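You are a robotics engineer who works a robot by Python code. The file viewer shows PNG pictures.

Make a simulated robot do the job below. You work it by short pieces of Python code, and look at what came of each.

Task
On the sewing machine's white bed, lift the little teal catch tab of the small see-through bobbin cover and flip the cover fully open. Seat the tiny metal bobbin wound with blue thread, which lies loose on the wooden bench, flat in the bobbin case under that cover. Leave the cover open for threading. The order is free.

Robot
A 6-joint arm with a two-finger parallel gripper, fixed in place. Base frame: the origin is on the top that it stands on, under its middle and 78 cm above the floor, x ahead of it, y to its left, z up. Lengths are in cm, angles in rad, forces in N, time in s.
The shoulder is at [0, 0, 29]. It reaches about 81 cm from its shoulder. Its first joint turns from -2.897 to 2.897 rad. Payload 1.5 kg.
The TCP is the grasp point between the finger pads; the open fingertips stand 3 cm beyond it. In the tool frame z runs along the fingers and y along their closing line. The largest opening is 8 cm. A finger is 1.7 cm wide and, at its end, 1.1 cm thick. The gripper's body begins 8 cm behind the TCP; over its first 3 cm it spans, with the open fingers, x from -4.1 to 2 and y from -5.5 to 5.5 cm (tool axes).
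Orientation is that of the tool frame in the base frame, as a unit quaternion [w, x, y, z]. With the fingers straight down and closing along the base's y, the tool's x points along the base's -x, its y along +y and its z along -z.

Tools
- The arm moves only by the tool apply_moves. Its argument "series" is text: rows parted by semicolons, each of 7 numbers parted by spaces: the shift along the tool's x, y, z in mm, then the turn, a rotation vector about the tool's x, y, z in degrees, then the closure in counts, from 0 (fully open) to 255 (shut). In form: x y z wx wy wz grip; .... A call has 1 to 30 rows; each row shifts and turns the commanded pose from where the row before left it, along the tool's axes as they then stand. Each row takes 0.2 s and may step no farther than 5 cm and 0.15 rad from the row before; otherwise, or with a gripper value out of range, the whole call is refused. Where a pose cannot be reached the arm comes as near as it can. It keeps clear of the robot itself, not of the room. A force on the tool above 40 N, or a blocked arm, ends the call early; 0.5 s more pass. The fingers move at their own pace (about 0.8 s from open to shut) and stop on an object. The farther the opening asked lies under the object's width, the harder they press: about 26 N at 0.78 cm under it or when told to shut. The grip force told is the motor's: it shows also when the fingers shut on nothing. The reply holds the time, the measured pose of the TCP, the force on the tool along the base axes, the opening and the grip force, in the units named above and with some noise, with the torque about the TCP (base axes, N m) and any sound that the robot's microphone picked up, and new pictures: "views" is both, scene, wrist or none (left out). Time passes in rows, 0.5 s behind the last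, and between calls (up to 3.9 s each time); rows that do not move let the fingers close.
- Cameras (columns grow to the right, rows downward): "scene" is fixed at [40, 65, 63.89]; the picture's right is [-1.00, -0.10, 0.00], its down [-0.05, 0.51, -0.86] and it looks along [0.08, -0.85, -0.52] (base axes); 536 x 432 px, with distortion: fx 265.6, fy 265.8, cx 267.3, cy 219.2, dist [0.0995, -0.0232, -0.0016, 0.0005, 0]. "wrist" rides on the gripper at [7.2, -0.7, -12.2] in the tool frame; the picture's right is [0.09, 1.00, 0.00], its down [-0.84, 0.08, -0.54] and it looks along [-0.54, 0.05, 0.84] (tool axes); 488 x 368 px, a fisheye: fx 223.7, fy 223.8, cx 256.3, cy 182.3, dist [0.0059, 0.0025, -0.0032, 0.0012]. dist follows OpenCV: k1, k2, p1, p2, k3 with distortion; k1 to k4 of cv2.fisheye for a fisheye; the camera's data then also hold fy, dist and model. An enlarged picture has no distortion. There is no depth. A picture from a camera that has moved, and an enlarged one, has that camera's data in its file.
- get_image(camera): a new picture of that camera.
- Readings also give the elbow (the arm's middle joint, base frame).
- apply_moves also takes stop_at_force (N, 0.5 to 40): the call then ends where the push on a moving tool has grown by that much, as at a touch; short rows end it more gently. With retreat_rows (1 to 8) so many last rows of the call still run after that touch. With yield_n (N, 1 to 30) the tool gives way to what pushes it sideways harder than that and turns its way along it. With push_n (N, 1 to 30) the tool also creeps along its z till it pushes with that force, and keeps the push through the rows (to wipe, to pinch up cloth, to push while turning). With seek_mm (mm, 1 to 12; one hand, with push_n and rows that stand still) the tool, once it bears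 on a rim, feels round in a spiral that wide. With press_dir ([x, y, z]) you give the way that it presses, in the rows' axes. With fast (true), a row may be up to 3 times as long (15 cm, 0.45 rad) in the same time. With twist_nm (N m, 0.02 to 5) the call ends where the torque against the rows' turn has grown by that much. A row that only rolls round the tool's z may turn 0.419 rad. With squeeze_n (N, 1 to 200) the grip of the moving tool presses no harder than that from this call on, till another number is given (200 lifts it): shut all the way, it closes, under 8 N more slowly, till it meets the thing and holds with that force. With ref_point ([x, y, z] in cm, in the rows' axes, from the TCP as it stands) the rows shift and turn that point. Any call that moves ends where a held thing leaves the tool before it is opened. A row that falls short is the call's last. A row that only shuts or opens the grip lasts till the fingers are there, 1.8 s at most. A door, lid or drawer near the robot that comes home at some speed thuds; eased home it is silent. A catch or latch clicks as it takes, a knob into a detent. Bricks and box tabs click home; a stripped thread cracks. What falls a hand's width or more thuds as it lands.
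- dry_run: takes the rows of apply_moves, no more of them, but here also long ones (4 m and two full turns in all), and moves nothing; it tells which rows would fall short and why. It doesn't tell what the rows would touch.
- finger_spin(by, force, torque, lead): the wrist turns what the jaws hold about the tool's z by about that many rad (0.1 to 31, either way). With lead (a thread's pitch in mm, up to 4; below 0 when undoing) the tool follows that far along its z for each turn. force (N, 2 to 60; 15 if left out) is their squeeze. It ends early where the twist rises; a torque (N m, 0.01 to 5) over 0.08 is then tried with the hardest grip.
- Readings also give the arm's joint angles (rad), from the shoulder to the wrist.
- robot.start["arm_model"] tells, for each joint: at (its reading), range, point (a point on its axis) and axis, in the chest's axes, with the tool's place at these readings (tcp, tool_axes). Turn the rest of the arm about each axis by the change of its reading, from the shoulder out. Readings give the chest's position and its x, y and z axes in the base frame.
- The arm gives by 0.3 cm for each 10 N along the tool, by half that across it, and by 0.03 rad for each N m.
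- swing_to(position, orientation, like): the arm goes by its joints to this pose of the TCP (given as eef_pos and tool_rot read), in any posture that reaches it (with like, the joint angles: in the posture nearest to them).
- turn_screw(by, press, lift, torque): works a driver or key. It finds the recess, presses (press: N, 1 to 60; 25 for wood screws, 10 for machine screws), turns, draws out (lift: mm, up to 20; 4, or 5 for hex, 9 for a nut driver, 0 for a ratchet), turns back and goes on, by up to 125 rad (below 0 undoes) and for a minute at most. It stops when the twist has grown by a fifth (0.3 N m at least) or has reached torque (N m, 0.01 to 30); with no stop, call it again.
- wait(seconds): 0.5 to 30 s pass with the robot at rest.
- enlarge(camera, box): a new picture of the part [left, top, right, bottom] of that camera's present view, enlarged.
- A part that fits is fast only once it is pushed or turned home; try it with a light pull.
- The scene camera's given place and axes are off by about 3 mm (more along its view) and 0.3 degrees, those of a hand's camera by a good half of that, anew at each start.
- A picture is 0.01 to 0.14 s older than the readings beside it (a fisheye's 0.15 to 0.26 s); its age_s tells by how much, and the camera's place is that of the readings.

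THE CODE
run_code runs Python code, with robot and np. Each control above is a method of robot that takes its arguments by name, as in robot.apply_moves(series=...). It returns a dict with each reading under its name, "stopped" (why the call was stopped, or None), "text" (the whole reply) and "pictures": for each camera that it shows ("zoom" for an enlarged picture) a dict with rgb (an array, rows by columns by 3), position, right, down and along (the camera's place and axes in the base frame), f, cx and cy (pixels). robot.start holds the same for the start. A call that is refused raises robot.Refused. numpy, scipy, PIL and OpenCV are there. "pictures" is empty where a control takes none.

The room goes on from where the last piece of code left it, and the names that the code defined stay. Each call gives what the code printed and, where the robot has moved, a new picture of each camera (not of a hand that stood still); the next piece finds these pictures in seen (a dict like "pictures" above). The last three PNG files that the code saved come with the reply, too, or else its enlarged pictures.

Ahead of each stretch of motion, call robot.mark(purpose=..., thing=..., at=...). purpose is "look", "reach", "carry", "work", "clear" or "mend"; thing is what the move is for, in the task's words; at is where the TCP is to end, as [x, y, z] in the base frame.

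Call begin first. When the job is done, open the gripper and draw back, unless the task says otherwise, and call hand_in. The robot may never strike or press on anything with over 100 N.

Request:
begin()

```text
The code runs in /workdir/runs/start0.
clock: 0.0
eef_pos: [28.92, 20.61, 37.41]
tool_rot: [0.0, 0.0, 1.0, 0.0]
contact_force: [-0.6, -0.1, 0.2]
ft_torque: [-0.02, 0.01, 0.04]
grip_width: 8.01
gripper_force: 0.0
joint angles: [-0.618, 0.147, 0.0, 1.471, -0.583, 1.845, 0.035]
elbow: [5.88, 4.27, 58.23]
chest position: [-0.08, 0.1, 28.96]
chest axes: [[1.0, 0.0004, 0.0], [-0.0004, 1.0, 0.0], [0.0, 0.0, 1.0]]
at 0 s; pictures: scene, wrist
```

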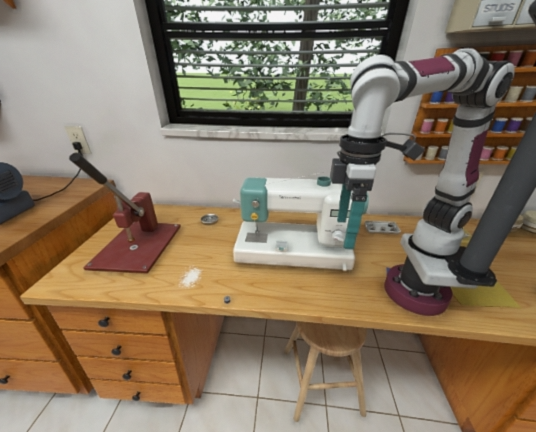

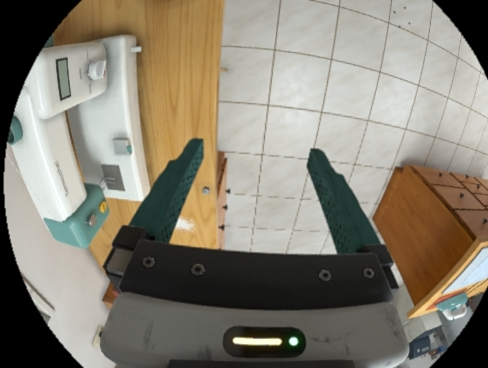

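```python
from PIL import Image
print(robot.start.keys())
print(robot.start['arm_model'])
for k,v in robot.start['pictures'].items():
    print(k,{a:(b if a!='rgb' else b.shape) for a,b in v.items()})
def save(p,name,scale=1):
    im=Image.fromarray(np.asarray(p['rgb']).astype(np.uint8))
    if scale!=1: im=im.resize((int(im.width*scale),int(im.height*scale)),Image.LANCZOS)
    im.save(name)
z1=robot.enlarge(camera='scene',box=[225,165,375,285])['pictures']['zoom']
z2=robot.enlarge(camera='scene',box=[258,226,308,266])['pictures']['zoom']
z3=robot.enlarge(camera='scene',box=[207,284,247,316])['pictures']['zoom']
save(z1,'a.png');save(z2,'b.png');save(z3,'c.png')
for v in (z1,z2,z3): print({a:(b if a!='rgb' else b.shape) for a,b in v.items()})
```

```text
dict_keys(['stopped', 'text', 'clock', 'eef_pos', 'tool_rot', 'contact_force', 'ft_torque', 'grip_width', 'gripper_force', 'joint angles', 'elbow', 'chest position', 'chest axes', 'pictures', 'arm_model'])
{'at': [-0.61837, 0.14643, 0.0, 1.47131, -0.58311, 1.84446, 0.03473], 'range': [[-2.86234, 2.86234], [-1.46608, 2.05949], [0.0, 0.0], [0.03491, 2.56563], [-2.86234, 2.86234], [-2.86234, 2.86234], [-3.00197, 3.00197]], 'point': [[0.0, 0.0, -10.0], [0.0, 0.0, 0.0], [1.07, 0.76, 8.91], [5.98, 4.26, 29.24], [13.39, 9.53, 31.82], [28.89, 20.55, 30.93], [28.89, 20.56, 23.93]], 'axis': [[0.0, 0.0, -1.0], [-0.5797, 0.8148, 0.0], [0.0, 0.0, 0.0], [-0.5797, 0.8148, 0.0], [0.8139, 0.5791, -0.0469], [-0.0302, 0.8657, -0.4997], [0.0003, 0.0005, -1.0]], 'slides': [False, False, False, False, False, False, False], 'tcp': [28.9, 20.57, 8.43], 'tool_axes': [[-1.0, -0.0004, -0.0003], [-0.0004, 1.0, 0.0005], [0.0003, 0.0005, -1.0]]}
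scene {'position': array([40.  , 65.  , 63.89]), 'right': array([-0.9952, -0.0975,  0.    ]), 'down': array([-0.0504,  0.5145, -0.856 ]), 'along': array([ 0.0834, -0.8519, -0.517 ]), 'f': 265.6, 'cx': 267.3, 'cy': 219.2, 'fy': 265.8, 'dist': array([ 0.0995, -0.0232, -0.0016,  0.0005,  0.    ]), 'model': 'radial', 'age_s': 0.027, 'rgb': (432, 536, 3)}
wrist {'position': array([21.83, 19.91, 49.51]), 'right': array([-0.0914,  0.9958,  0.0015]), 'down': array([0.8363, 0.076 , 0.543 ]), 'along': array([ 0.5406,  0.0509, -0.8398]), 'f': 223.7, 'cx': 256.3, 'cy': 182.3, 'fy': 223.8, 'dist': array([ 0.0059,  0.0025, -0.0032,  0.0012]), 'model': 'fisheye', 'age_s': 0.165, 'rgb': (368, 488, 3)}
{'position': array([40.  , 65.  , 63.89]), 'right': array([-0.9952, -0.0975,  0.    ]), 'down': array([-0.0504,  0.5145, -0.856 ]), 'along': array([ 0.0834, -0.8519, -0.517 ]), 'f': 960.4, 'cx': 152.6, 'cy': 196.0, 'age_s': 0.027, 'rgb': (434, 536, 3)}
{'position': array([40.  , 65.  , 63.89]), 'right': array([-0.9952, -0.0975,  0.    ]), 'down': array([-0.0504,  0.5145, -0.856 ]), 'along': array([ 0.0834, -0.8519, -0.517 ]), 'f': 2853.2, 'cx': 99.7, 'cy': -70.1, 'age_s': 0.027, 'rgb': (434, 536, 3)}
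{'position': array([40.  , 65.  , 63.89]), 'right': array([-0.9952, -0.0975,  0.    ]), 'down': array([-0.0504,  0.5145, -0.856 ]), 'along': array([ 0.0834, -0.8519, -0.517 ]), 'f': 3594.2, 'cx': 808.0, 'cy': -864.5, 'age_s': 0.027, 'rgb': (434, 536, 3)}
at 0 s; pictures: a.png, b.png, c.png
```

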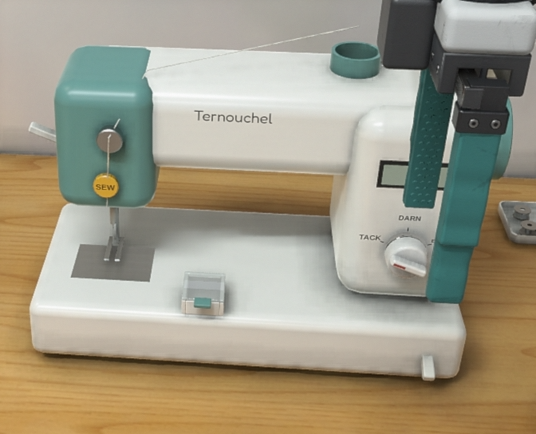

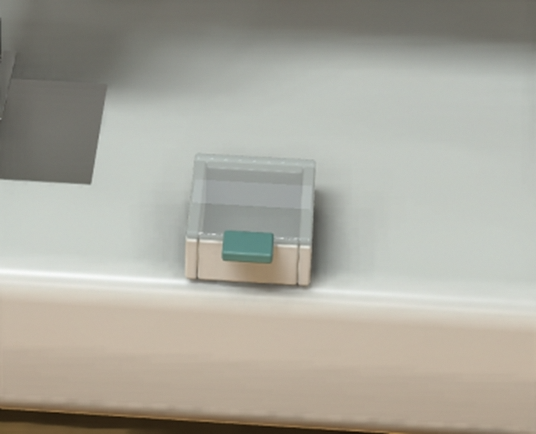

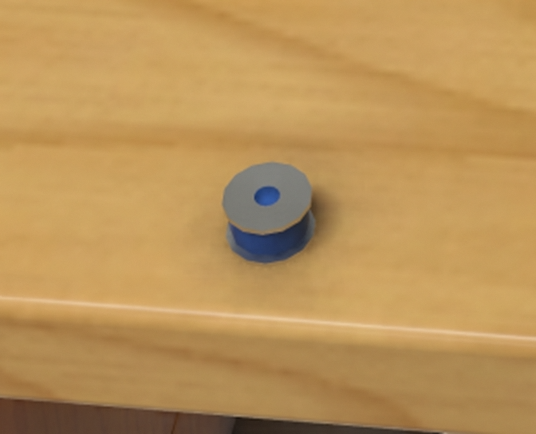

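```python
w1=robot.enlarge(camera='wrist',box=[10,30,170,250])['pictures']['zoom']
w2=robot.enlarge(camera='wrist',box=[100,128,148,166])['pictures']['zoom']
w3=robot.enlarge(camera='wrist',box=[186,175,226,205])['pictures']['zoom']
save(w1,'a.png',1.5);save(w2,'b.png',1.5);save(w3,'c.png',1.5)
for v in (w1,w2,w3): print({a:(b if a!='rgb' else b.shape) for a,b in v.items()})
```

```text
{'position': array([21.83, 19.91, 49.51]), 'right': array([-0.0914,  0.9958,  0.0015]), 'down': array([0.8363, 0.076 , 0.543 ]), 'along': array([ 0.5406,  0.0509, -0.8398]), 'f': 113.8, 'cx': 243.8, 'cy': 243.8, 'age_s': 0.165, 'rgb': (488, 488, 3)}
{'position': array([21.83, 19.91, 49.51]), 'right': array([-0.0914,  0.9958,  0.0015]), 'down': array([0.8363, 0.076 , 0.543 ]), 'along': array([ 0.5406,  0.0509, -0.8398]), 'f': 1472.2, 'cx': 1262.7, 'cy': 521.3, 'age_s': 0.165, 'rgb': (488, 488, 3)}
{'position': array([21.83, 19.91, 49.51]), 'right': array([-0.0914,  0.9958,  0.0015]), 'down': array([0.8363, 0.076 , 0.543 ]), 'along': array([ 0.5406,  0.0509, -0.8398]), 'f': 1820.5, 'cx': 665.2, 'cy': 178.8, 'age_s': 0.165, 'rgb': (488, 488, 3)}
at 0 s; pictures: a.png, b.png, c.png
```

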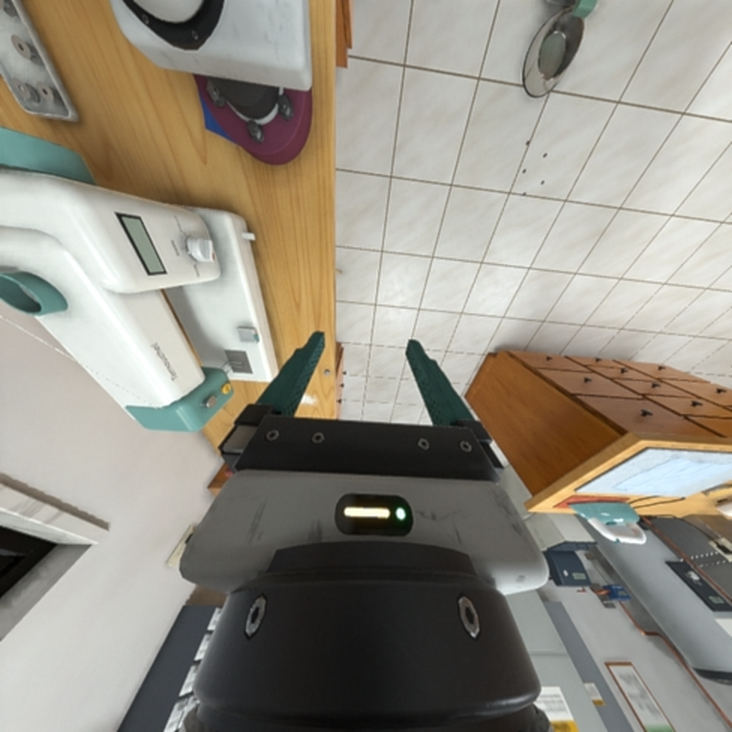

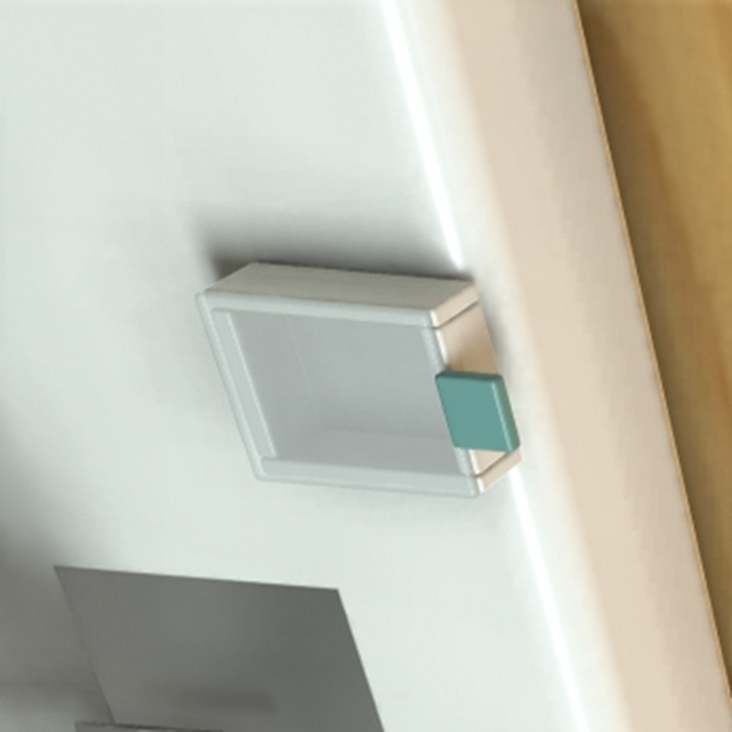

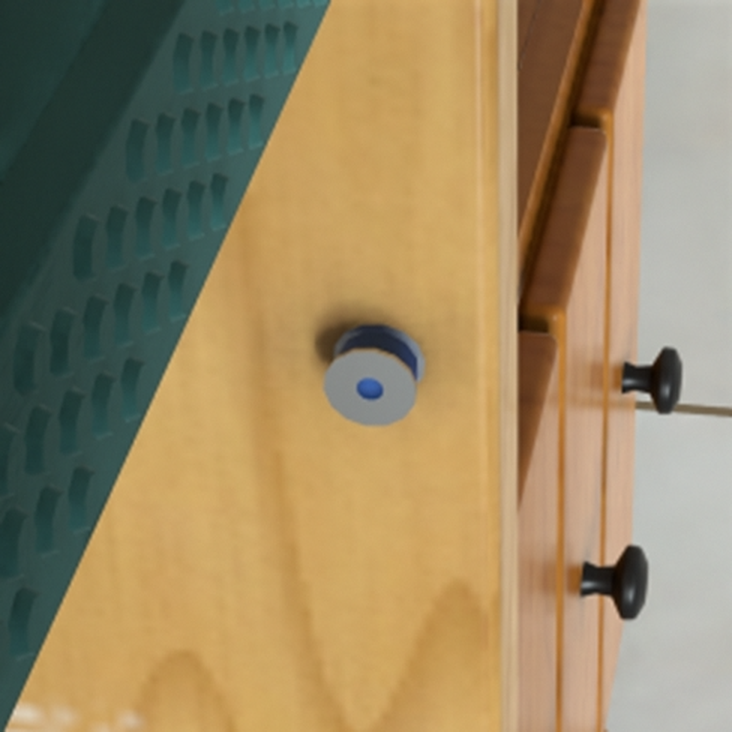

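```python
def ray(p,u,v):
    d=p['along']+p['right']*(u-p['cx'])/p['f']+p['down']*(v-p['cy'])/p['f']
    return np.array(p['position'],float),d/np.linalg.norm(d)
def tri(*obs):
    A=np.zeros((3,3));b=np.zeros(3);rs=[]
    for p,u,v in obs:
        o,d=ray(p,u,v);M=np.eye(3)-np.outer(d,d);A+=M;b+=M@o;rs.append((o,M))
    x=np.linalg.solve(A,b)
    return np.round(x,2),np.round([np.linalg.norm(M@(x-o)) for o,M in rs],2)
def onz(p,u,v,z):
    o,d=ray(p,u,v);return np.round(o+d*(z-o[2])/d[2],2)
def proj(p,X):
    d=np.array(X,float)-p['position'];z=d@p['along']
    return np.array([p['cx']+p['f']*(d@p['right'])/z,p['cy']+p['f']*(d@p['down'])/z])
S=1.5
for n,a,b in [('cov back +x',(195,154),(257,480)),('cov back -x',(316,160),(197,293)),('cov front +x',(186,235),(476,495)),('cov front -x',(312,241),(432,312)),
 ('tab back +x',(224,231),(454,447)),('tab back -x',(273,233),(436,374)),('tab fr +x',(222,256),(514,451)),('tab fr -x',(272,258),(497,378)),
 ('base fr -x',(310,286),(476,283)),('base fr +x',(186,278),(522,459))]:
    print(n,tri((z2,*a),(w2,b[0]/S,b[1]/S)))
print('plate',tri((z2,106,85),(w2,54/S,566/S)),tri((z2,91,184),(w2,338/S,589/S)))
print('bobbin',tri((z3,267,196),(w3,370/S,388/S)))
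for z in (1.0,1.2,1.4):
  print(onz(z3,267,196,z),onz(z3,222,199,z),onz(z3,313,196,z),onz(w3,370/S,388/S,z))
print(onz(z3,270,263,0),onz(z3,267,235,1.2))
```

```text
cov back +x (array([ 44.15, -11.48,   8.73]), array([0.32, 0.32]))
cov back -x (array([ 40.14, -11.31,   8.88]), array([0.34, 0.34]))
cov front +x (array([44.13, -7.19,  8.66]), array([0.32, 0.32]))
cov front -x (array([40.11, -6.88,  8.94]), array([0.35, 0.35]))
tab back +x (array([42.93, -7.17,  8.93]), array([0.31, 0.31]))
tab back -x (array([41.36, -7.08,  9.01]), array([0.34, 0.34]))
tab fr +x (array([42.94, -6.03,  8.84]), array([0.28, 0.28]))
tab fr -x (array([41.35, -5.94,  8.93]), array([0.31, 0.31]))
base fr -x (array([40.14, -6.96,  7.15]), array([0.29, 0.29]))
base fr +x (array([44.09, -7.1 ,  7.01]), array([0.33, 0.33]))
plate (array([ 47.73, -18.03,   6.77]), array([0.34, 0.34])) (array([ 47.64, -11.9 ,   6.95]), array([0.33, 0.33]))
bobbin (array([57.56,  9.41,  1.17]), array([0.28, 0.28]))
[57.84  8.99  1.  ] [58.84  9.17  1.  ] [56.8   8.89  1.  ] [57.38  9.53  1.  ]
[57.79  9.17  1.2 ] [58.78  9.35  1.2 ] [56.75  9.06  1.2 ] [57.24  9.57  1.2 ]
[57.73  9.34  1.4 ] [58.72  9.53  1.4 ] [56.69  9.24  1.4 ] [57.09  9.61  1.4 ]
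[57.61 10.03  0.  ] [57.53 10.28  1.2 ]
at 0 s; pictures: none, as the robot has not moved
```

```python
z4=robot.enlarge(camera='scene',box=[305,125,435,255])['pictures']['zoom']
z5=robot.enlarge(camera='scene',box=[228,172,308,252])['pictures']['zoom']
w4=robot.enlarge(camera='wrist',box=[40,150,130,250])['pictures']['zoom']
save(z4,'a.png',2);save(z5,'b.png',2);save(w4,'c.png',2)
for v in (z4,z5,w4): print({a:(b if a!='rgb' else b.shape) for a,b in v.items() if a in('f','cx','cy','rgb')})
```

```text
{'f': 897.4, 'cx': -68.4, 'cy': 313.2, 'rgb': (434, 536, 3)}
{'f': 1445.0, 'cx': 264.2, 'cy': 255.5, 'rgb': (434, 536, 3)}
{'f': 557.7, 'cx': 841.1, 'cy': 172.5, 'rgb': (488, 488, 3)}
at 0 s; pictures: a.png, b.png, c.png
```

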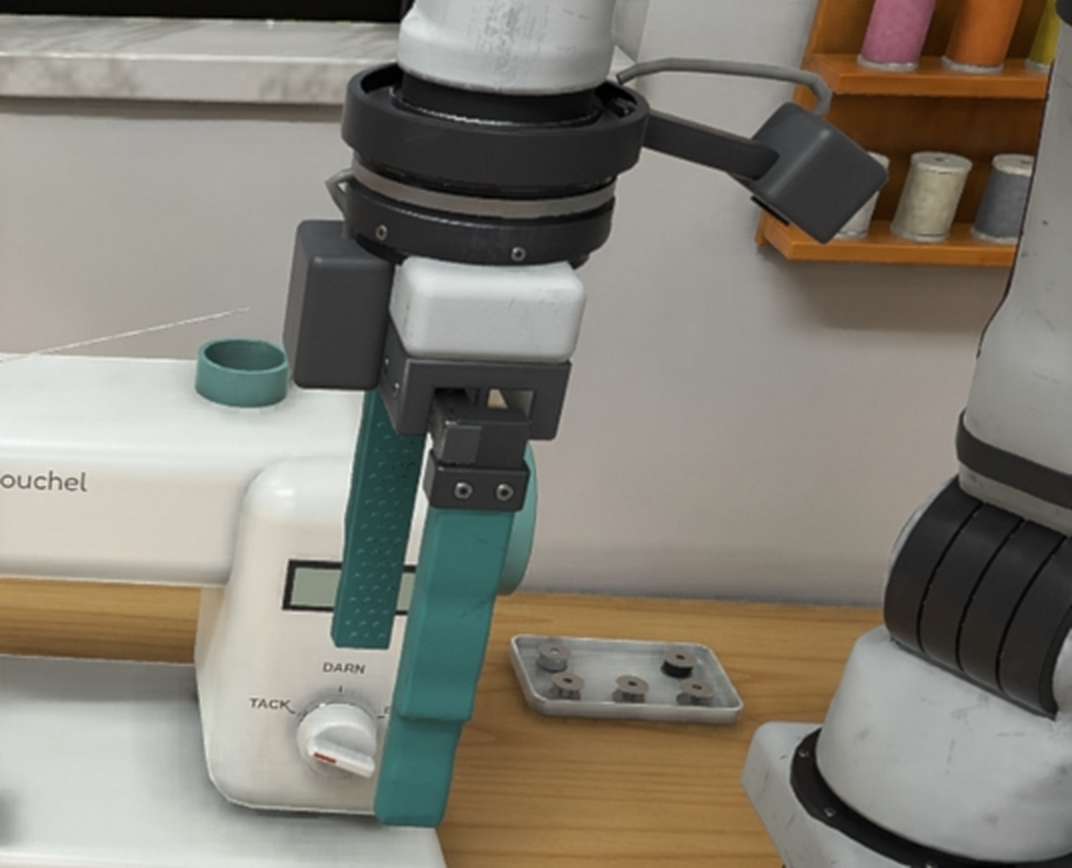

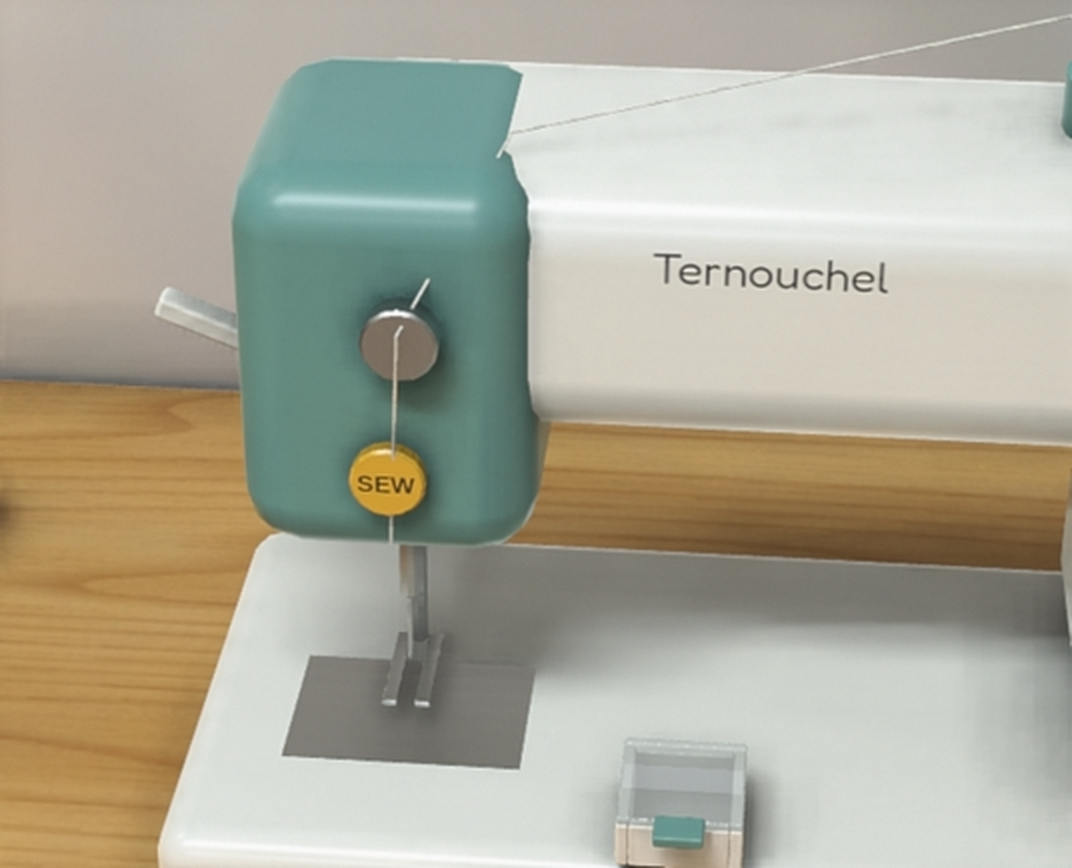

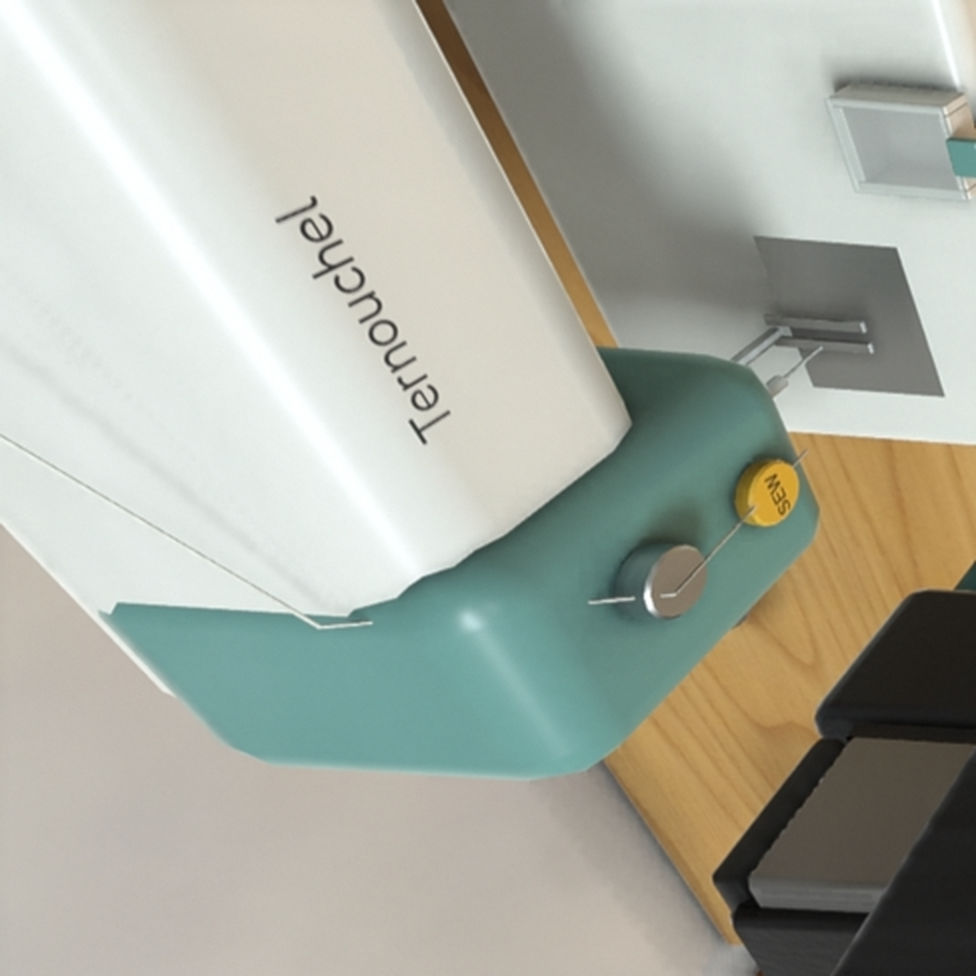

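```python
for n,a,b in [('T top left',(654,255),(425,443)),('l bottom',(887,292),(314,197)),('SEW',(386,484),(775,493)),('knob',(400,347),(680,581)),('arm/head low',(545,421),(630,425)),('thread',(511,133),(319,628)),('thread2',(428,280),(590,603)),('plate',(519,768),(897,247)),('plate2',(282,755),(944,396))]:
    print(n,tri((z5,a[0]/2,a[1]/2),(w4,b[0]/2,b[1]/2)))
P=np.array(robot.start['eef_pos'])
for dx in(-.85,.85):
  for dy in(-4,4,5.1):
    print(dx,dy,proj(z4,P+[dx,dy,-3])*2)
w5=robot.enlarge(camera='wrist',box=[170,125,220,175])['pictures']['zoom']
w6=robot.enlarge(camera='wrist',box=[295,135,345,185])['pictures']['zoom']
z6=robot.enlarge(camera='scene',box=[325,190,385,252])['pictures']['zoom']
save(w5,'a.png',1.5);save(w6,'b.png',1.5);save(z6,'c.png',2)
for dx in(-.85,.85):
    print(dx,proj(w5,P+[dx,-4,-3])*1.5,proj(w6,P+[dx,4,-3])*1.5,proj(z6,P+[dx,-4,-3])*2,proj(z6,P+[dx,5.1,-3])*2)
```

```text
T top left (array([ 43.74, -12.59,  25.62]), array([0.3, 0.3]))
l bottom (array([ 36.75, -12.45,  24.81]), array([0.3, 0.3]))
SEW (array([ 51.74, -10.94,  18.2 ]), array([0.3, 0.3]))
knob (array([ 51.13, -10.43,  23.26]), array([0.31, 0.31]))
arm/head low (array([ 47.06, -12.53,  20.08]), array([0.04, 0.04]))
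thread (array([ 48.33, -15.26,  28.22]), array([0.26, 0.26]))
thread2 (array([ 50.43, -11.58,  24.98]), array([0.28, 0.28]))
plate (array([ 47.64, -11.89,   6.94]), array([0.36, 0.36]))
plate2 (array([ 55.65, -12.06,   6.8 ]), array([0.32, 0.32]))
-0.85 -4 [400.01794905 656.79877753]
-0.85 4 [446.43874298 812.89081568]
-0.85 5.1 [453.85857877 837.84035214]
0.85 -4 [344.04698955 653.95604477]
0.85 4 [382.51563408 809.19751453]
0.85 5.1 [388.66186352 834.0008239 ]
-0.85 [490.00613877 231.41326396] [232.16466749 218.04464591] [437.21635907 471.01264936] [549.52932856 848.67013506]
0.85 [501.22236992 492.80810127] [170.93930313 467.07379152] [320.45946561 465.08263406] [413.527266   840.66077819]
at 0 s; pictures: a.png, b.png, c.png
```

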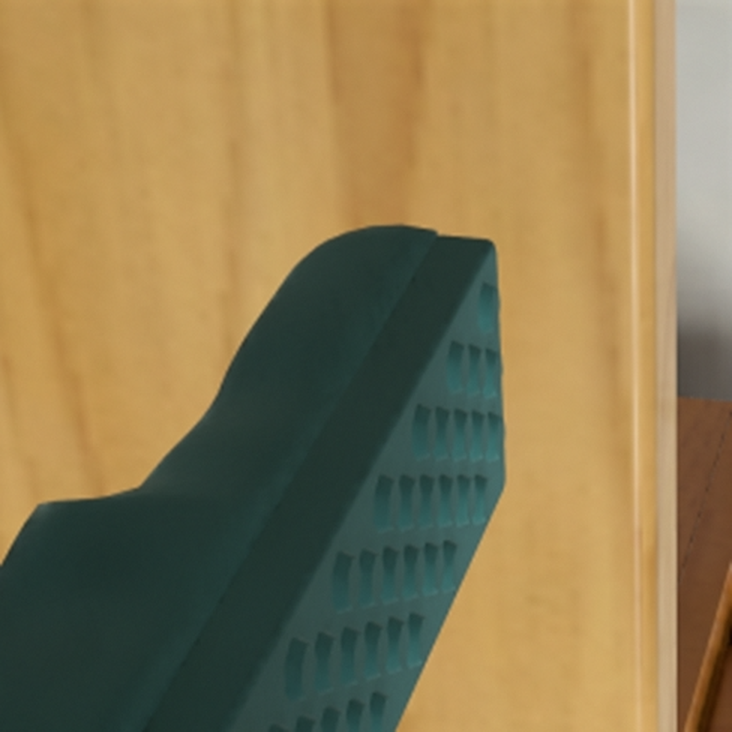

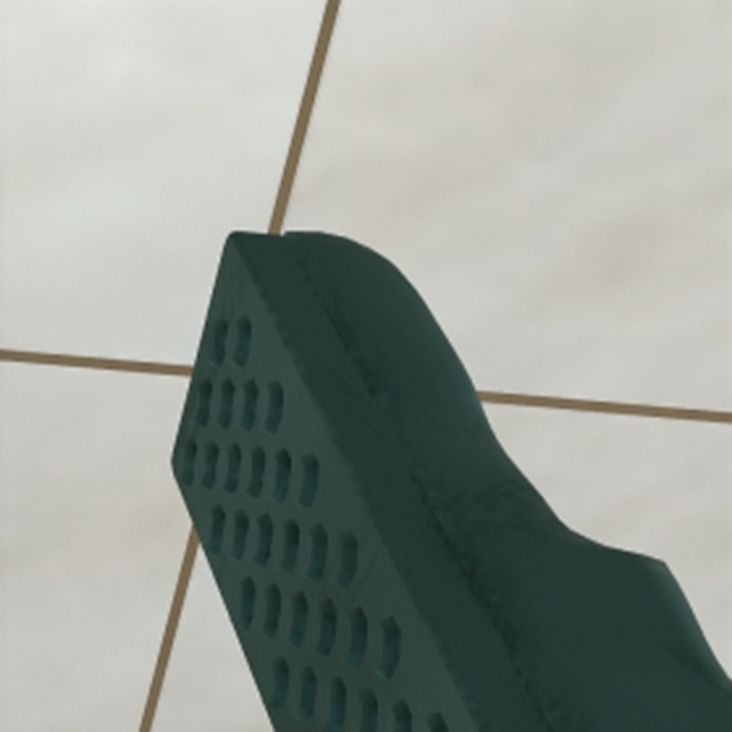

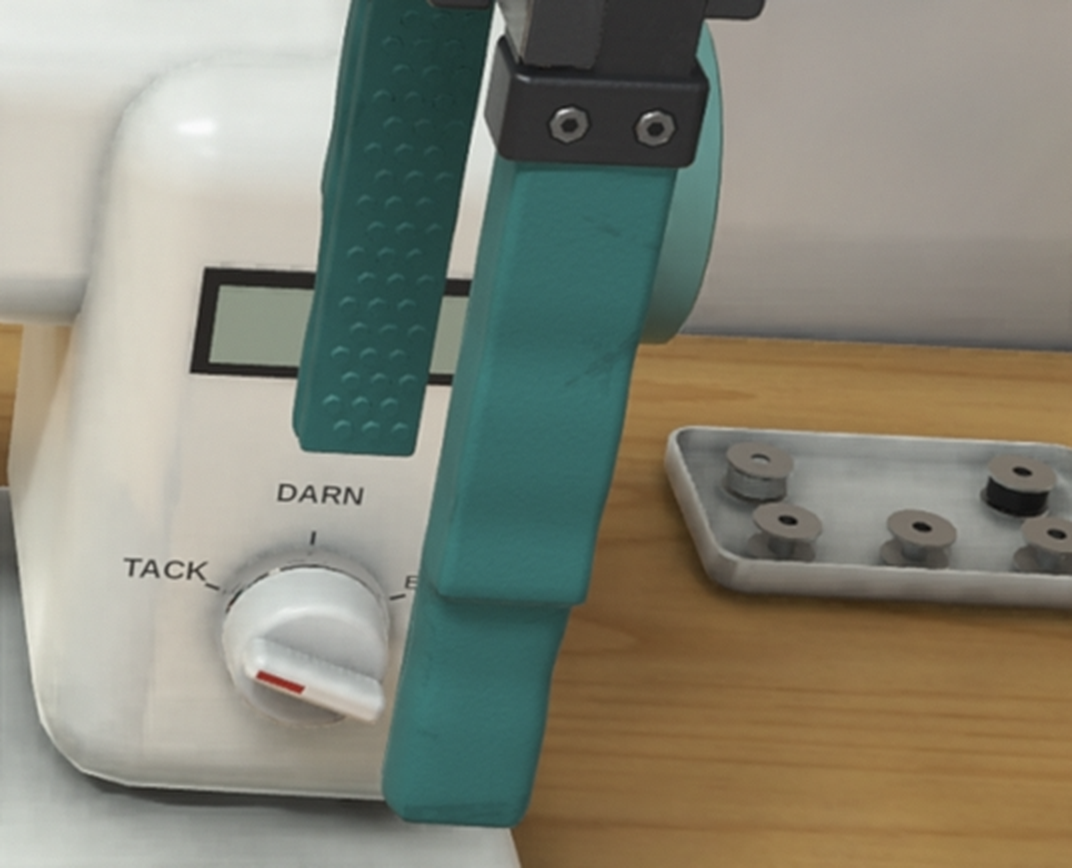

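```python
from scipy.spatial.transform import Rotation as Rot, Slerp
from scipy.optimize import least_squares
def Rq(q): return Rot.from_quat([q[1],q[2],q[3],q[0]]).as_matrix()
def Rtilt(th,yaw=0):
    t=np.radians(th);s,c=np.sin(t),np.cos(t)
    R=np.array([[0,c,-s],[1,0,0],[0,-s,-c]]).T
    return Rot.from_euler('z',yaw,degrees=True).as_matrix()@R
def rows(P0,R0,wps):
    out=[];P,R=np.array(P0,float),R0
    for p,r,g in wps:
        d=R.T@(np.array(p)-P)*10;w=Rot.from_matrix(R.T@r).as_rotvec()
        assert np.linalg.norm(d)<=50 and np.linalg.norm(w)<=0.15,(d,w)
        out.append(' '.join('%.3f'%v for v in [*d,*np.degrees(w)])+' %d'%round(g));P,R=np.array(p),r
    return '; '.join(out)
def ease(n,a=0.25):
    t=np.linspace(0,1,2001);v=np.minimum(1,np.minimum(t,1-t)/a);s=np.cumsum(v);s/=s[-1]
    return np.interp(np.arange(1,n+1)/n,t,s)
def bez(pts,s):
    pts=[np.array(p,float) for p in pts]
    while len(pts)>1: pts=[a*(1-s)+b*s for a,b in zip(pts,pts[1:])]
    return pts[0]
def slerp(R0,R1,s): return R0@Rot.from_rotvec(Rot.from_matrix(R0.T@R1).as_rotvec()*s).as_matrix()
am=robot.start['arm_model'];CH=np.array([0,0,29.])
def fk(q):
    R=np.eye(3);t=np.zeros(3);pts=[]
    for i in range(7):
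        p=np.array(am['point'][i]);a=np.array(am['axis'][i]);pts.append(R@p+t+CH)
        Ri=Rot.from_rotvec(a*(q[i]-am['at'][i])).as_matrix()
        t=t+R@(p-Ri@p);R=R@Ri
    return R@np.array(am['tcp'])+t+CH,R@np.array(am['tool_axes']).T,pts
def ik(P,R,q0):
    def f(q):
        p,r,_=fk(q);return np.r_[p-P,20*Rot.from_matrix(R.T@r).as_rotvec(),q[2]]
    s=least_squares(f,q0);return s.x,s.cost
P0=np.array([28.9,20.59,37.42]);R0=Rq(robot.start['tool_rot'])
R1=Rtilt(62);P1=np.array([42.0,0.5,11.0])
wps=[(bez([P0,[38,14,22],P1],s),slerp(R0,R1,s),255*min(1,s*1.3)) for s in ease(20)]
q=np.array(am['at'])
for p,r,g in wps:
    q,c=ik(p,r,q);print(np.round(p,1),np.round(q,2),round(c,3),np.round(fk(q)[2][3],0),np.round(fk(q)[2][5],0))
print(robot.dry_run(series=rows(P0,R0,wps))['text'])
for p,r in [([42,-3.5,8.7],Rtilt(65)),([42,-11,14.5],Rtilt(45)),([50,2,14.5],Rtilt(25)),([57.5,10,3.5],Rtilt(12)),([42,-8.6,12],Rtilt(12))]:
    q,c=ik(np.array(p),r,q);print(np.round(p,1),np.round(q,2),round(c,3),np.round(fk(q)[2][3],0),np.round(fk(q)[2][5],0))
```

```text
[29.  20.5 37.2] [-0.62  0.15 -0.    1.48 -0.59  1.83  0.05] 0.0 [ 6.  4. 58.] [29. 21. 60.]
[29.4 20.2 36.6] [-0.62  0.15  0.    1.5  -0.59  1.8   0.1 ] 0.0 [ 6.  4. 58.] [29. 21. 59.]
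[30.  19.8 35.6] [-0.63  0.15  0.    1.53 -0.61  1.74  0.18] 0.0 [ 6.  4. 58.] [29. 21. 58.]
[30.8 19.1 34.2] [-0.63  0.16 -0.    1.57 -0.64  1.67  0.3 ] 0.0 [ 6.  5. 58.] [29. 21. 56.]
[31.8 18.2 32.4] [-0.64  0.18  0.    1.62 -0.68  1.6   0.45] 0.0 [ 7.  5. 58.] [29. 22. 54.]
[32.9 17.1 30.5] [-0.65  0.21  0.    1.67 -0.73  1.52  0.62] 0.0 [ 7.  6. 58.] [29. 22. 52.]
[33.9 16.  28.6] [-0.65  0.25  0.    1.71 -0.8   1.47  0.79] 0.0 [ 8.  6. 57.] [30. 23. 50.]
[34.9 14.8 26.7] [-0.65  0.29  0.    1.74 -0.87  1.43  0.95] 0.0 [ 9.  7. 57.] [30. 23. 47.]
[35.8 13.6 24.9] [-0.65  0.35 -0.    1.76 -0.94  1.41  1.11] 0.0 [10.  8. 56.] [31. 23. 45.]
[36.7 12.3 23.1] [-0.64  0.41 -0.    1.77 -1.02  1.4   1.27] 0.0 [12.  9. 55.] [32. 24. 42.]
[37.6 10.9 21.4] [-0.63  0.48 -0.    1.76 -1.09  1.41  1.41] 0.0 [13. 10. 54.] [33. 24. 39.]
[38.4  9.5 19.7] [-0.61  0.55 -0.    1.75 -1.16  1.43  1.55] 0.0 [15. 11. 53.] [34. 24. 36.]
[39.1  8.  18. ] [-0.59  0.63 -0.    1.72 -1.22  1.46  1.67] 0.0 [17. 11. 51.] [35. 24. 34.]
[39.9  6.4 16.4] [-0.57  0.72  0.    1.69 -1.28  1.51  1.77] 0.0 [19. 12. 50.] [36. 23. 31.]
[40.5  4.8 14.8] [-0.54  0.8  -0.    1.64 -1.34  1.56  1.86] 0.0 [20. 12. 48.] [38. 23. 28.]
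[41.1  3.3 13.4] [-0.51  0.88  0.    1.58 -1.38  1.61  1.93] 0.0 [22. 12. 46.] [39. 22. 26.]
[41.5  2.1 12.3] [-0.49  0.95 -0.    1.53 -1.42  1.66  1.98] 0.0 [23. 12. 44.] [40. 21. 24.]
[41.8  1.2 11.6] [-0.47  0.99  0.    1.49 -1.44  1.69  2.01] 0.0 [24. 12. 43.] [41. 21. 23.]
[41.9  0.7 11.1] [-0.46  1.02  0.    1.47 -1.45  1.71  2.02] 0.0 [24. 12. 42.] [42. 20. 22.]
[42.   0.5 11. ] [-0.45  1.03  0.    1.46 -1.46  1.72  2.03] 0.0 [25. 12. 42.] [42. 20. 22.]
every row is in reach
[42.  -3.5  8.7] [-0.38  1.08  0.    1.5  -1.53  1.66  2.12] 0.0 [26. 10. 40.] [42. 17. 18.]
[ 42.  -11.   14.5] [-0.12  0.71  0.    1.73 -1.28  1.25  1.97] 0.0 [22.  3. 50.] [42.  5. 30.]
[50.   2.  14.5] [-0.23  0.89  0.    1.17 -0.87  1.44  1.57] 0.0 [25.  6. 46.] [50. 12. 35.]
[57.5 10.   3.5] [-0.25  1.53  0.    0.21 -0.73  1.72  1.32] 0.284 [29.  7. 27.] [56. 14. 26.]
[42.  -8.6 12. ] [ 0.07  2.17 -0.   -1.33 -1.89  3.14 -0.28] 15.977 [23. -2. 10.] [42. -3. 30.]
at 0 s; pictures: scene, wrist
```

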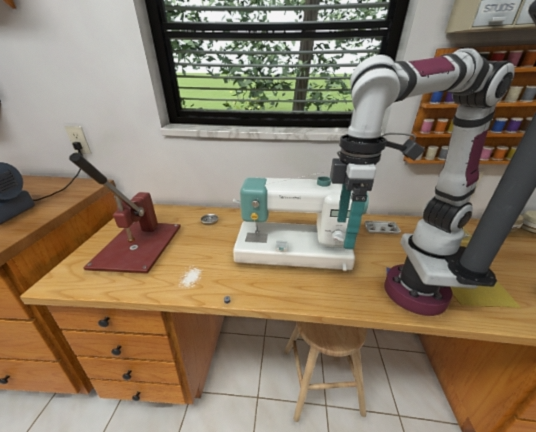

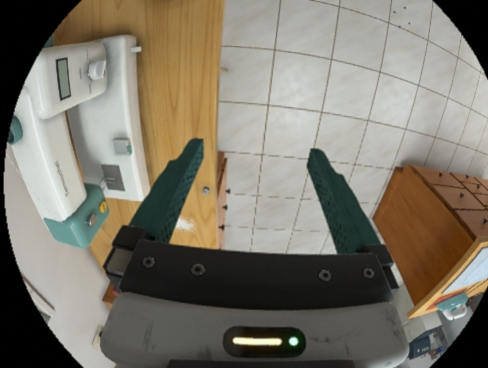

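```python
R1=Rtilt(62);P1=np.array([41.9,1.0,12.6])
wps=[(bez([P0,[39,12,22],P1],s),slerp(R0,R1,s),255*min(1,s*1.3)) for s in ease(19)]
robot.mark(purpose='reach',thing='teal catch tab of the bobbin cover',at=P1.tolist())
r=robot.apply_moves(series=rows(P0,R0,wps));print(r['text'])
Pc,Rc=P1.copy(),R1.copy()
print(np.degrees(Rot.from_matrix(R1.T@Rq(r['tool_rot'])).as_rotvec()))
```

```text
clock: 4.1
eef_pos: [41.83, 0.95, 12.6]
tool_rot: [0.365, 0.606, 0.606, -0.364]
contact_force: [0.1, -0.4, -0.9]
ft_torque: [-0.01, -0.03, 0.0]
grip_width: 0.01
gripper_force: 20.6
joint angles: [-0.463, 0.991, 0.0, 1.47, -1.463, 1.751, 1.998]
elbow: [23.88, 11.9, 42.86]
joints allow a turn about the tool's z of: [0.873, -4.887]
chest position: [-0.08, 0.1, 28.96]
chest axes: [[1.0, 0.0, 0.0], [0.0, 1.0, 0.0], [0.0, 0.0, 1.0]]
[-0.06944826 -0.05256745  0.04172872]
at 4 s; pictures: scene, wrist
```

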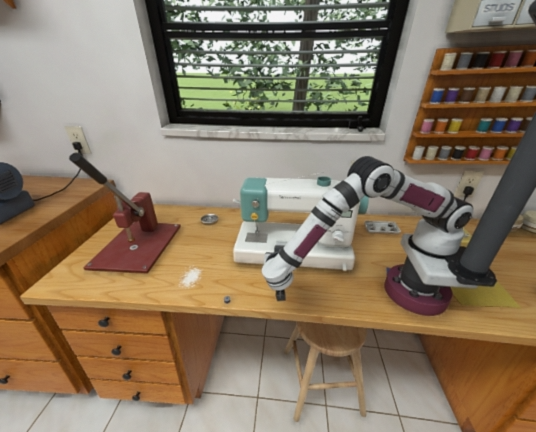

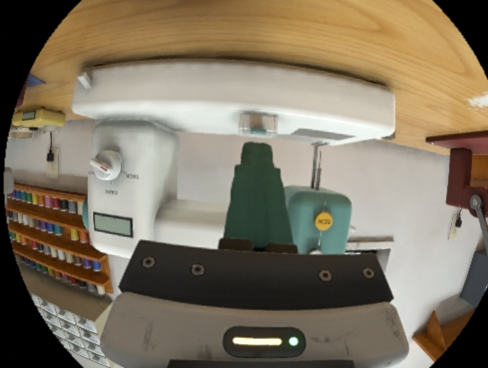

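```python
w7=robot.enlarge(camera='wrist',box=[230,98,286,154])['pictures']['zoom']
save(w7,'a.png',2)
print({a:(b if a!='rgb' else b.shape) for a,b in w7.items()})
```

```text
{'position': array([41.02, 15.18, 11.63]), 'right': array([ 0.9957,  0.0453, -0.0816]), 'down': array([0.0775, 0.0859, 0.9933]), 'along': array([ 0.0521, -0.9953,  0.082 ]), 'f': 1804.9, 'cx': 229.3, 'cy': 717.8, 'age_s': 0.165, 'rgb': (488, 488, 3)}
at 4 s; pictures: a.png
```

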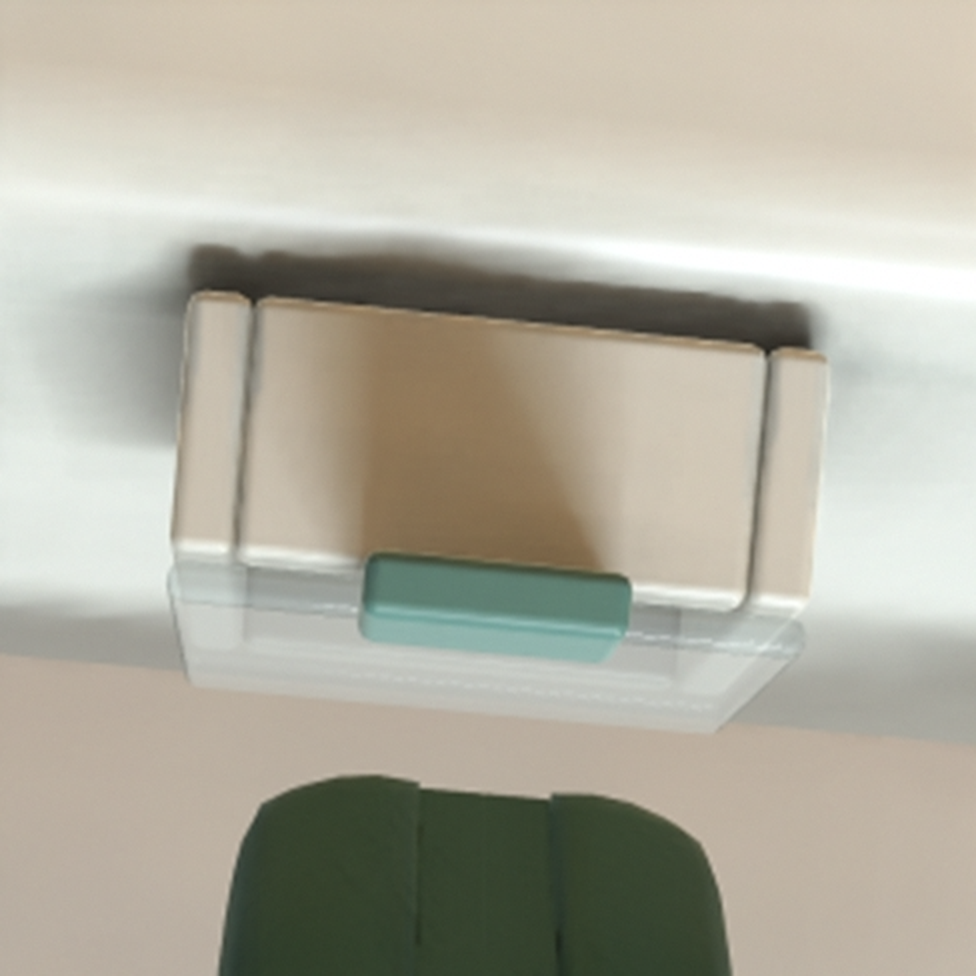

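```python
for n,a,b in [('cov back +x',(716,731),(257,480)),('cov back -x',(188,684),(197,293)),('cov front +x',(805,642),(476,495)),('cov front -x',(166,588),(432,312)),
 ('tab back +x',(611,660),(454,447)),('tab back -x',(360,639),(436,374)),('tab fr +x',(629,631),(514,451)),('tab fr -x',(361,608),(497,378)),
 ('base fr -x',(189,291),(476,283)),('base fr +x',(829,350),(522,459))]:
    print(n,tri((w7,a[0]/2,a[1]/2),(w2,b[0]/S,b[1]/S)))
def ony(p,u,v,y):
    o,d=ray(p,u,v);return np.round(o+d*(y-o[1])/d[1],2)
print('tab low',ony(w7,366/2,552/2,-6.0),ony(w7,633/2,576/2,-6.0))
print('rim',ony(w7,171/2,548/2,-7.1),ony(w7,809/2,603/2,-7.1))
Pm=np.array(r['eef_pos']);Rm=Rq(r['tool_rot'])
print('tip',proj(w7,Pm+Rm@[.85,0,3])*2)
w8=robot.enlarge(camera='wrist',box=[340,65,420,145])['pictures']['zoom']
save(w8,'a.png',2)
save(w1,'b.png',3)
Image.open('b.png').crop((300,380,700,830)).resize((1000,1125),Image.LANCZOS).save('b.png')
```

```text
cov back +x (array([ 43.89, -11.3 ,   8.56]), array([0.04, 0.04]))
cov back -x (array([ 40.  , -11.27,   8.53]), array([0.02, 0.02]))
cov front +x (array([43.91, -7.04,  8.46]), array([0.02, 0.02]))
cov front -x (array([39.99, -6.88,  8.49]), array([0.01, 0.01]))
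tab back +x (array([42.74, -7.07,  8.67]), array([0.02, 0.02]))
tab back -x (array([41.19, -7.01,  8.68]), array([0., 0.]))
tab fr +x (array([42.74, -5.91,  8.65]), array([0.02, 0.02]))
tab fr -x (array([41.18, -5.85,  8.66]), array([0.01, 0.01]))
base fr -x (array([40.03, -6.97,  6.74]), array([0.02, 0.02]))
base fr +x (array([43.9 , -7.  ,  6.73]), array([0.02, 0.02]))
tab low [41.18 -6.    8.32] [42.73 -6.    8.32]
rim [40.01 -7.1   8.23] [43.91 -7.1   8.21]
tip [494.1421462  876.65022204]
at 4 s; pictures: a.png, b.png
```

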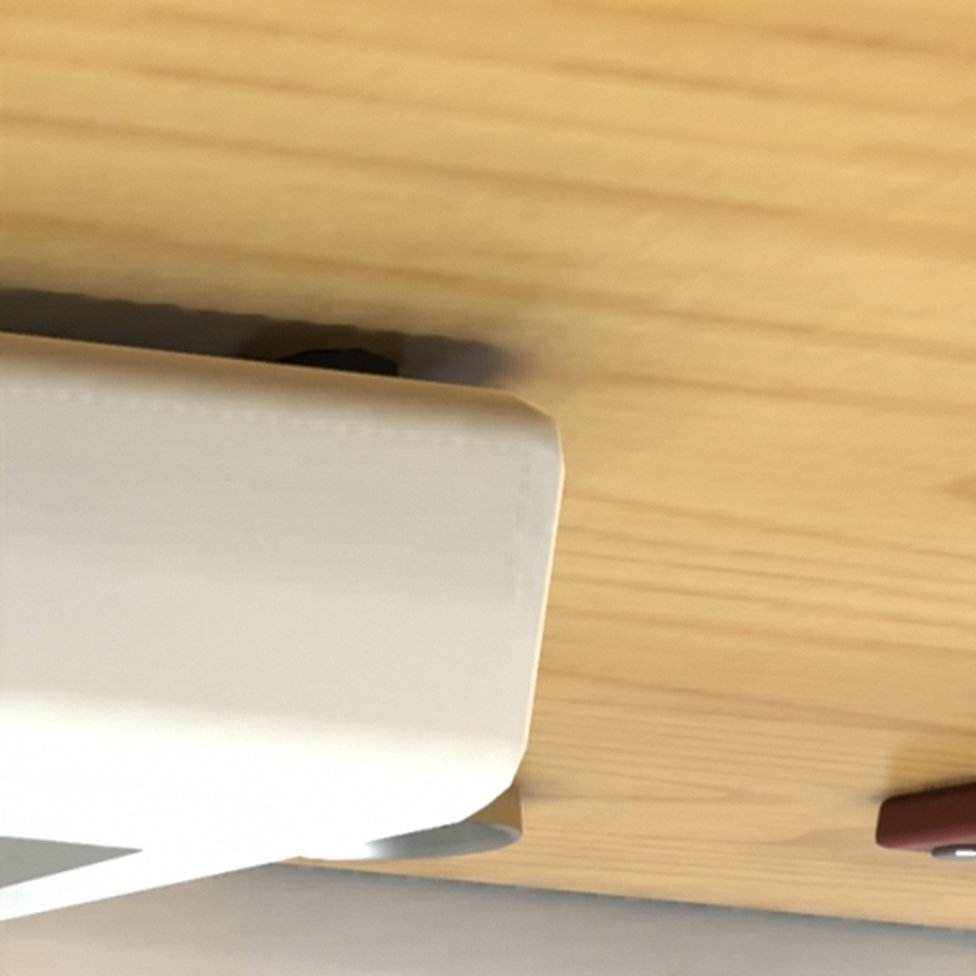

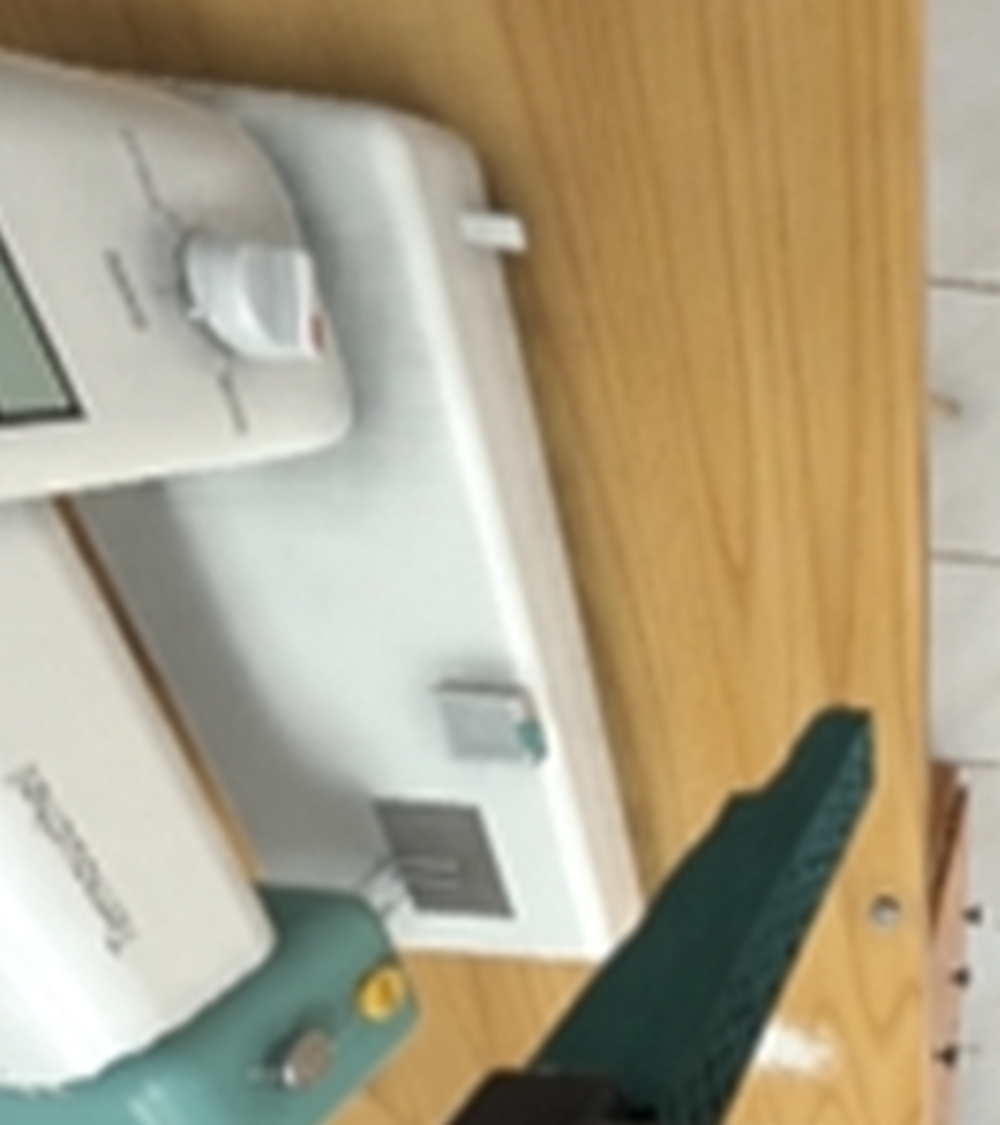

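```python
print(seen['wrist']['position'],seen['wrist']['along'])
for i in range(4):
    e=robot.enlarge(camera='wrist',box=[230,98,286,154]);print({k:v for k,v in e.items() if k not in('pictures','text')},e['pictures']['zoom']['position'],e['pictures']['zoom']['along'])
e=robot.get_image(camera='wrist');print(e['text'],e['pictures']['wrist']['position'])
print(Rm.T@(w7['position']-Pm))
```

```text
[41.02 15.18 11.63] [ 0.0521 -0.9953  0.082 ]
{'stopped': None, '8.07 times; it has an f, cx and cy of its own': ''} [41.02 15.18 11.63] [ 0.0521 -0.9953  0.082 ]
{'stopped': None, '8.07 times; it has an f, cx and cy of its own': ''} [41.02 15.18 11.63] [ 0.0521 -0.9953  0.082 ]
{'stopped': None, '8.07 times; it has an f, cx and cy of its own': ''} [41.02 15.18 11.63] [ 0.0521 -0.9953  0.082 ]
{'stopped': None, '8.07 times; it has an f, cx and cy of its own': ''} [41.02 15.18 11.63] [ 0.0521 -0.9953  0.082 ]
taken [41.02 15.18 11.63]
[  7.52533964  -0.80080294 -12.11684274]
at 4 s; pictures: 021_zoom.png, 022_zoom.png, 023_zoom.png
```

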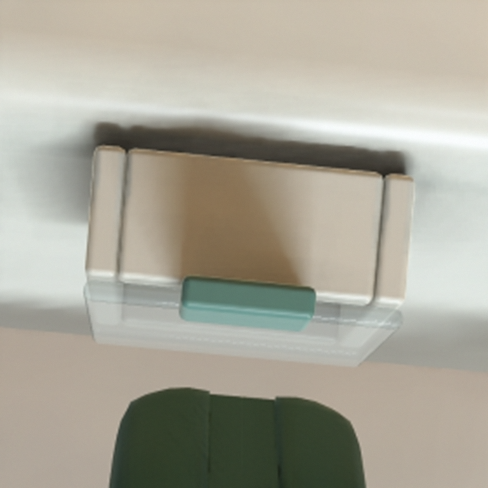

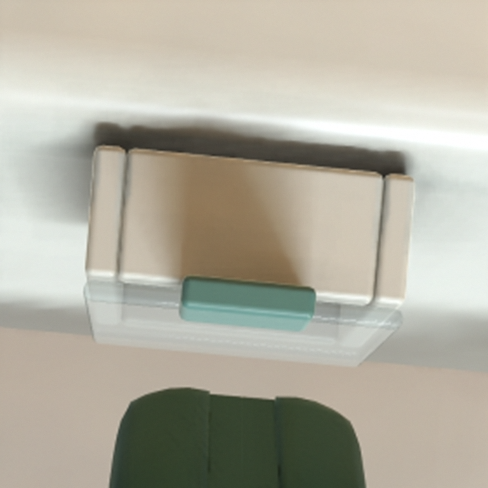

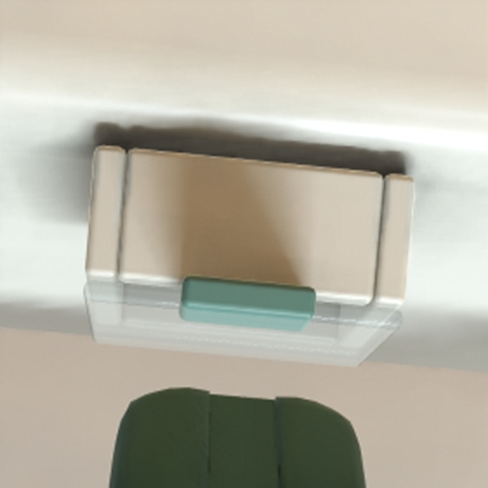

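```python
r2=robot.wait(seconds=0.5);print(r2['text'])
w9=robot.enlarge(camera='wrist',box=[230,98,286,154])['pictures']['zoom']
print(w9['position'],w9['along'],Rq(r2['tool_rot']).T@(w9['position']-np.array(r2['eef_pos'])))
print(fk(np.array(r2['joint angles']))[0],fk(np.array(r['joint angles']))[0])
save(w9,'a.png',2)
```

```text
clock: 4.6
eef_pos: [41.83, 0.97, 12.62]
tool_rot: [0.365, 0.605, 0.607, -0.364]
contact_force: [0.2, -0.4, 0.4]
mean force: [0.01, 0.06, -0.39]
ft_torque: [-0.02, -0.01, -0.02]
grip_width: 0.01
gripper_force: 20.8
joint angles: [-0.463, 0.99, 0.0, 1.471, -1.463, 1.749, 1.998]
elbow: [24.08, 12.33, 42.96]
chest position: [-0.08, 0.1, 28.96]
chest axes: [[1.0, 0.0, 0.0], [0.0, 1.0, 0.0], [0.0, 0.0, 1.0]]
[41.2  15.06 11.79] [ 0.0527 -0.9951  0.0831] [  7.337671    -0.5853756  -12.05942866]
[41.84803196  0.96621223 12.56226343] [41.82506431  0.96477871 12.54980995]
at 5 s; pictures: scene, wrist, a.png
```

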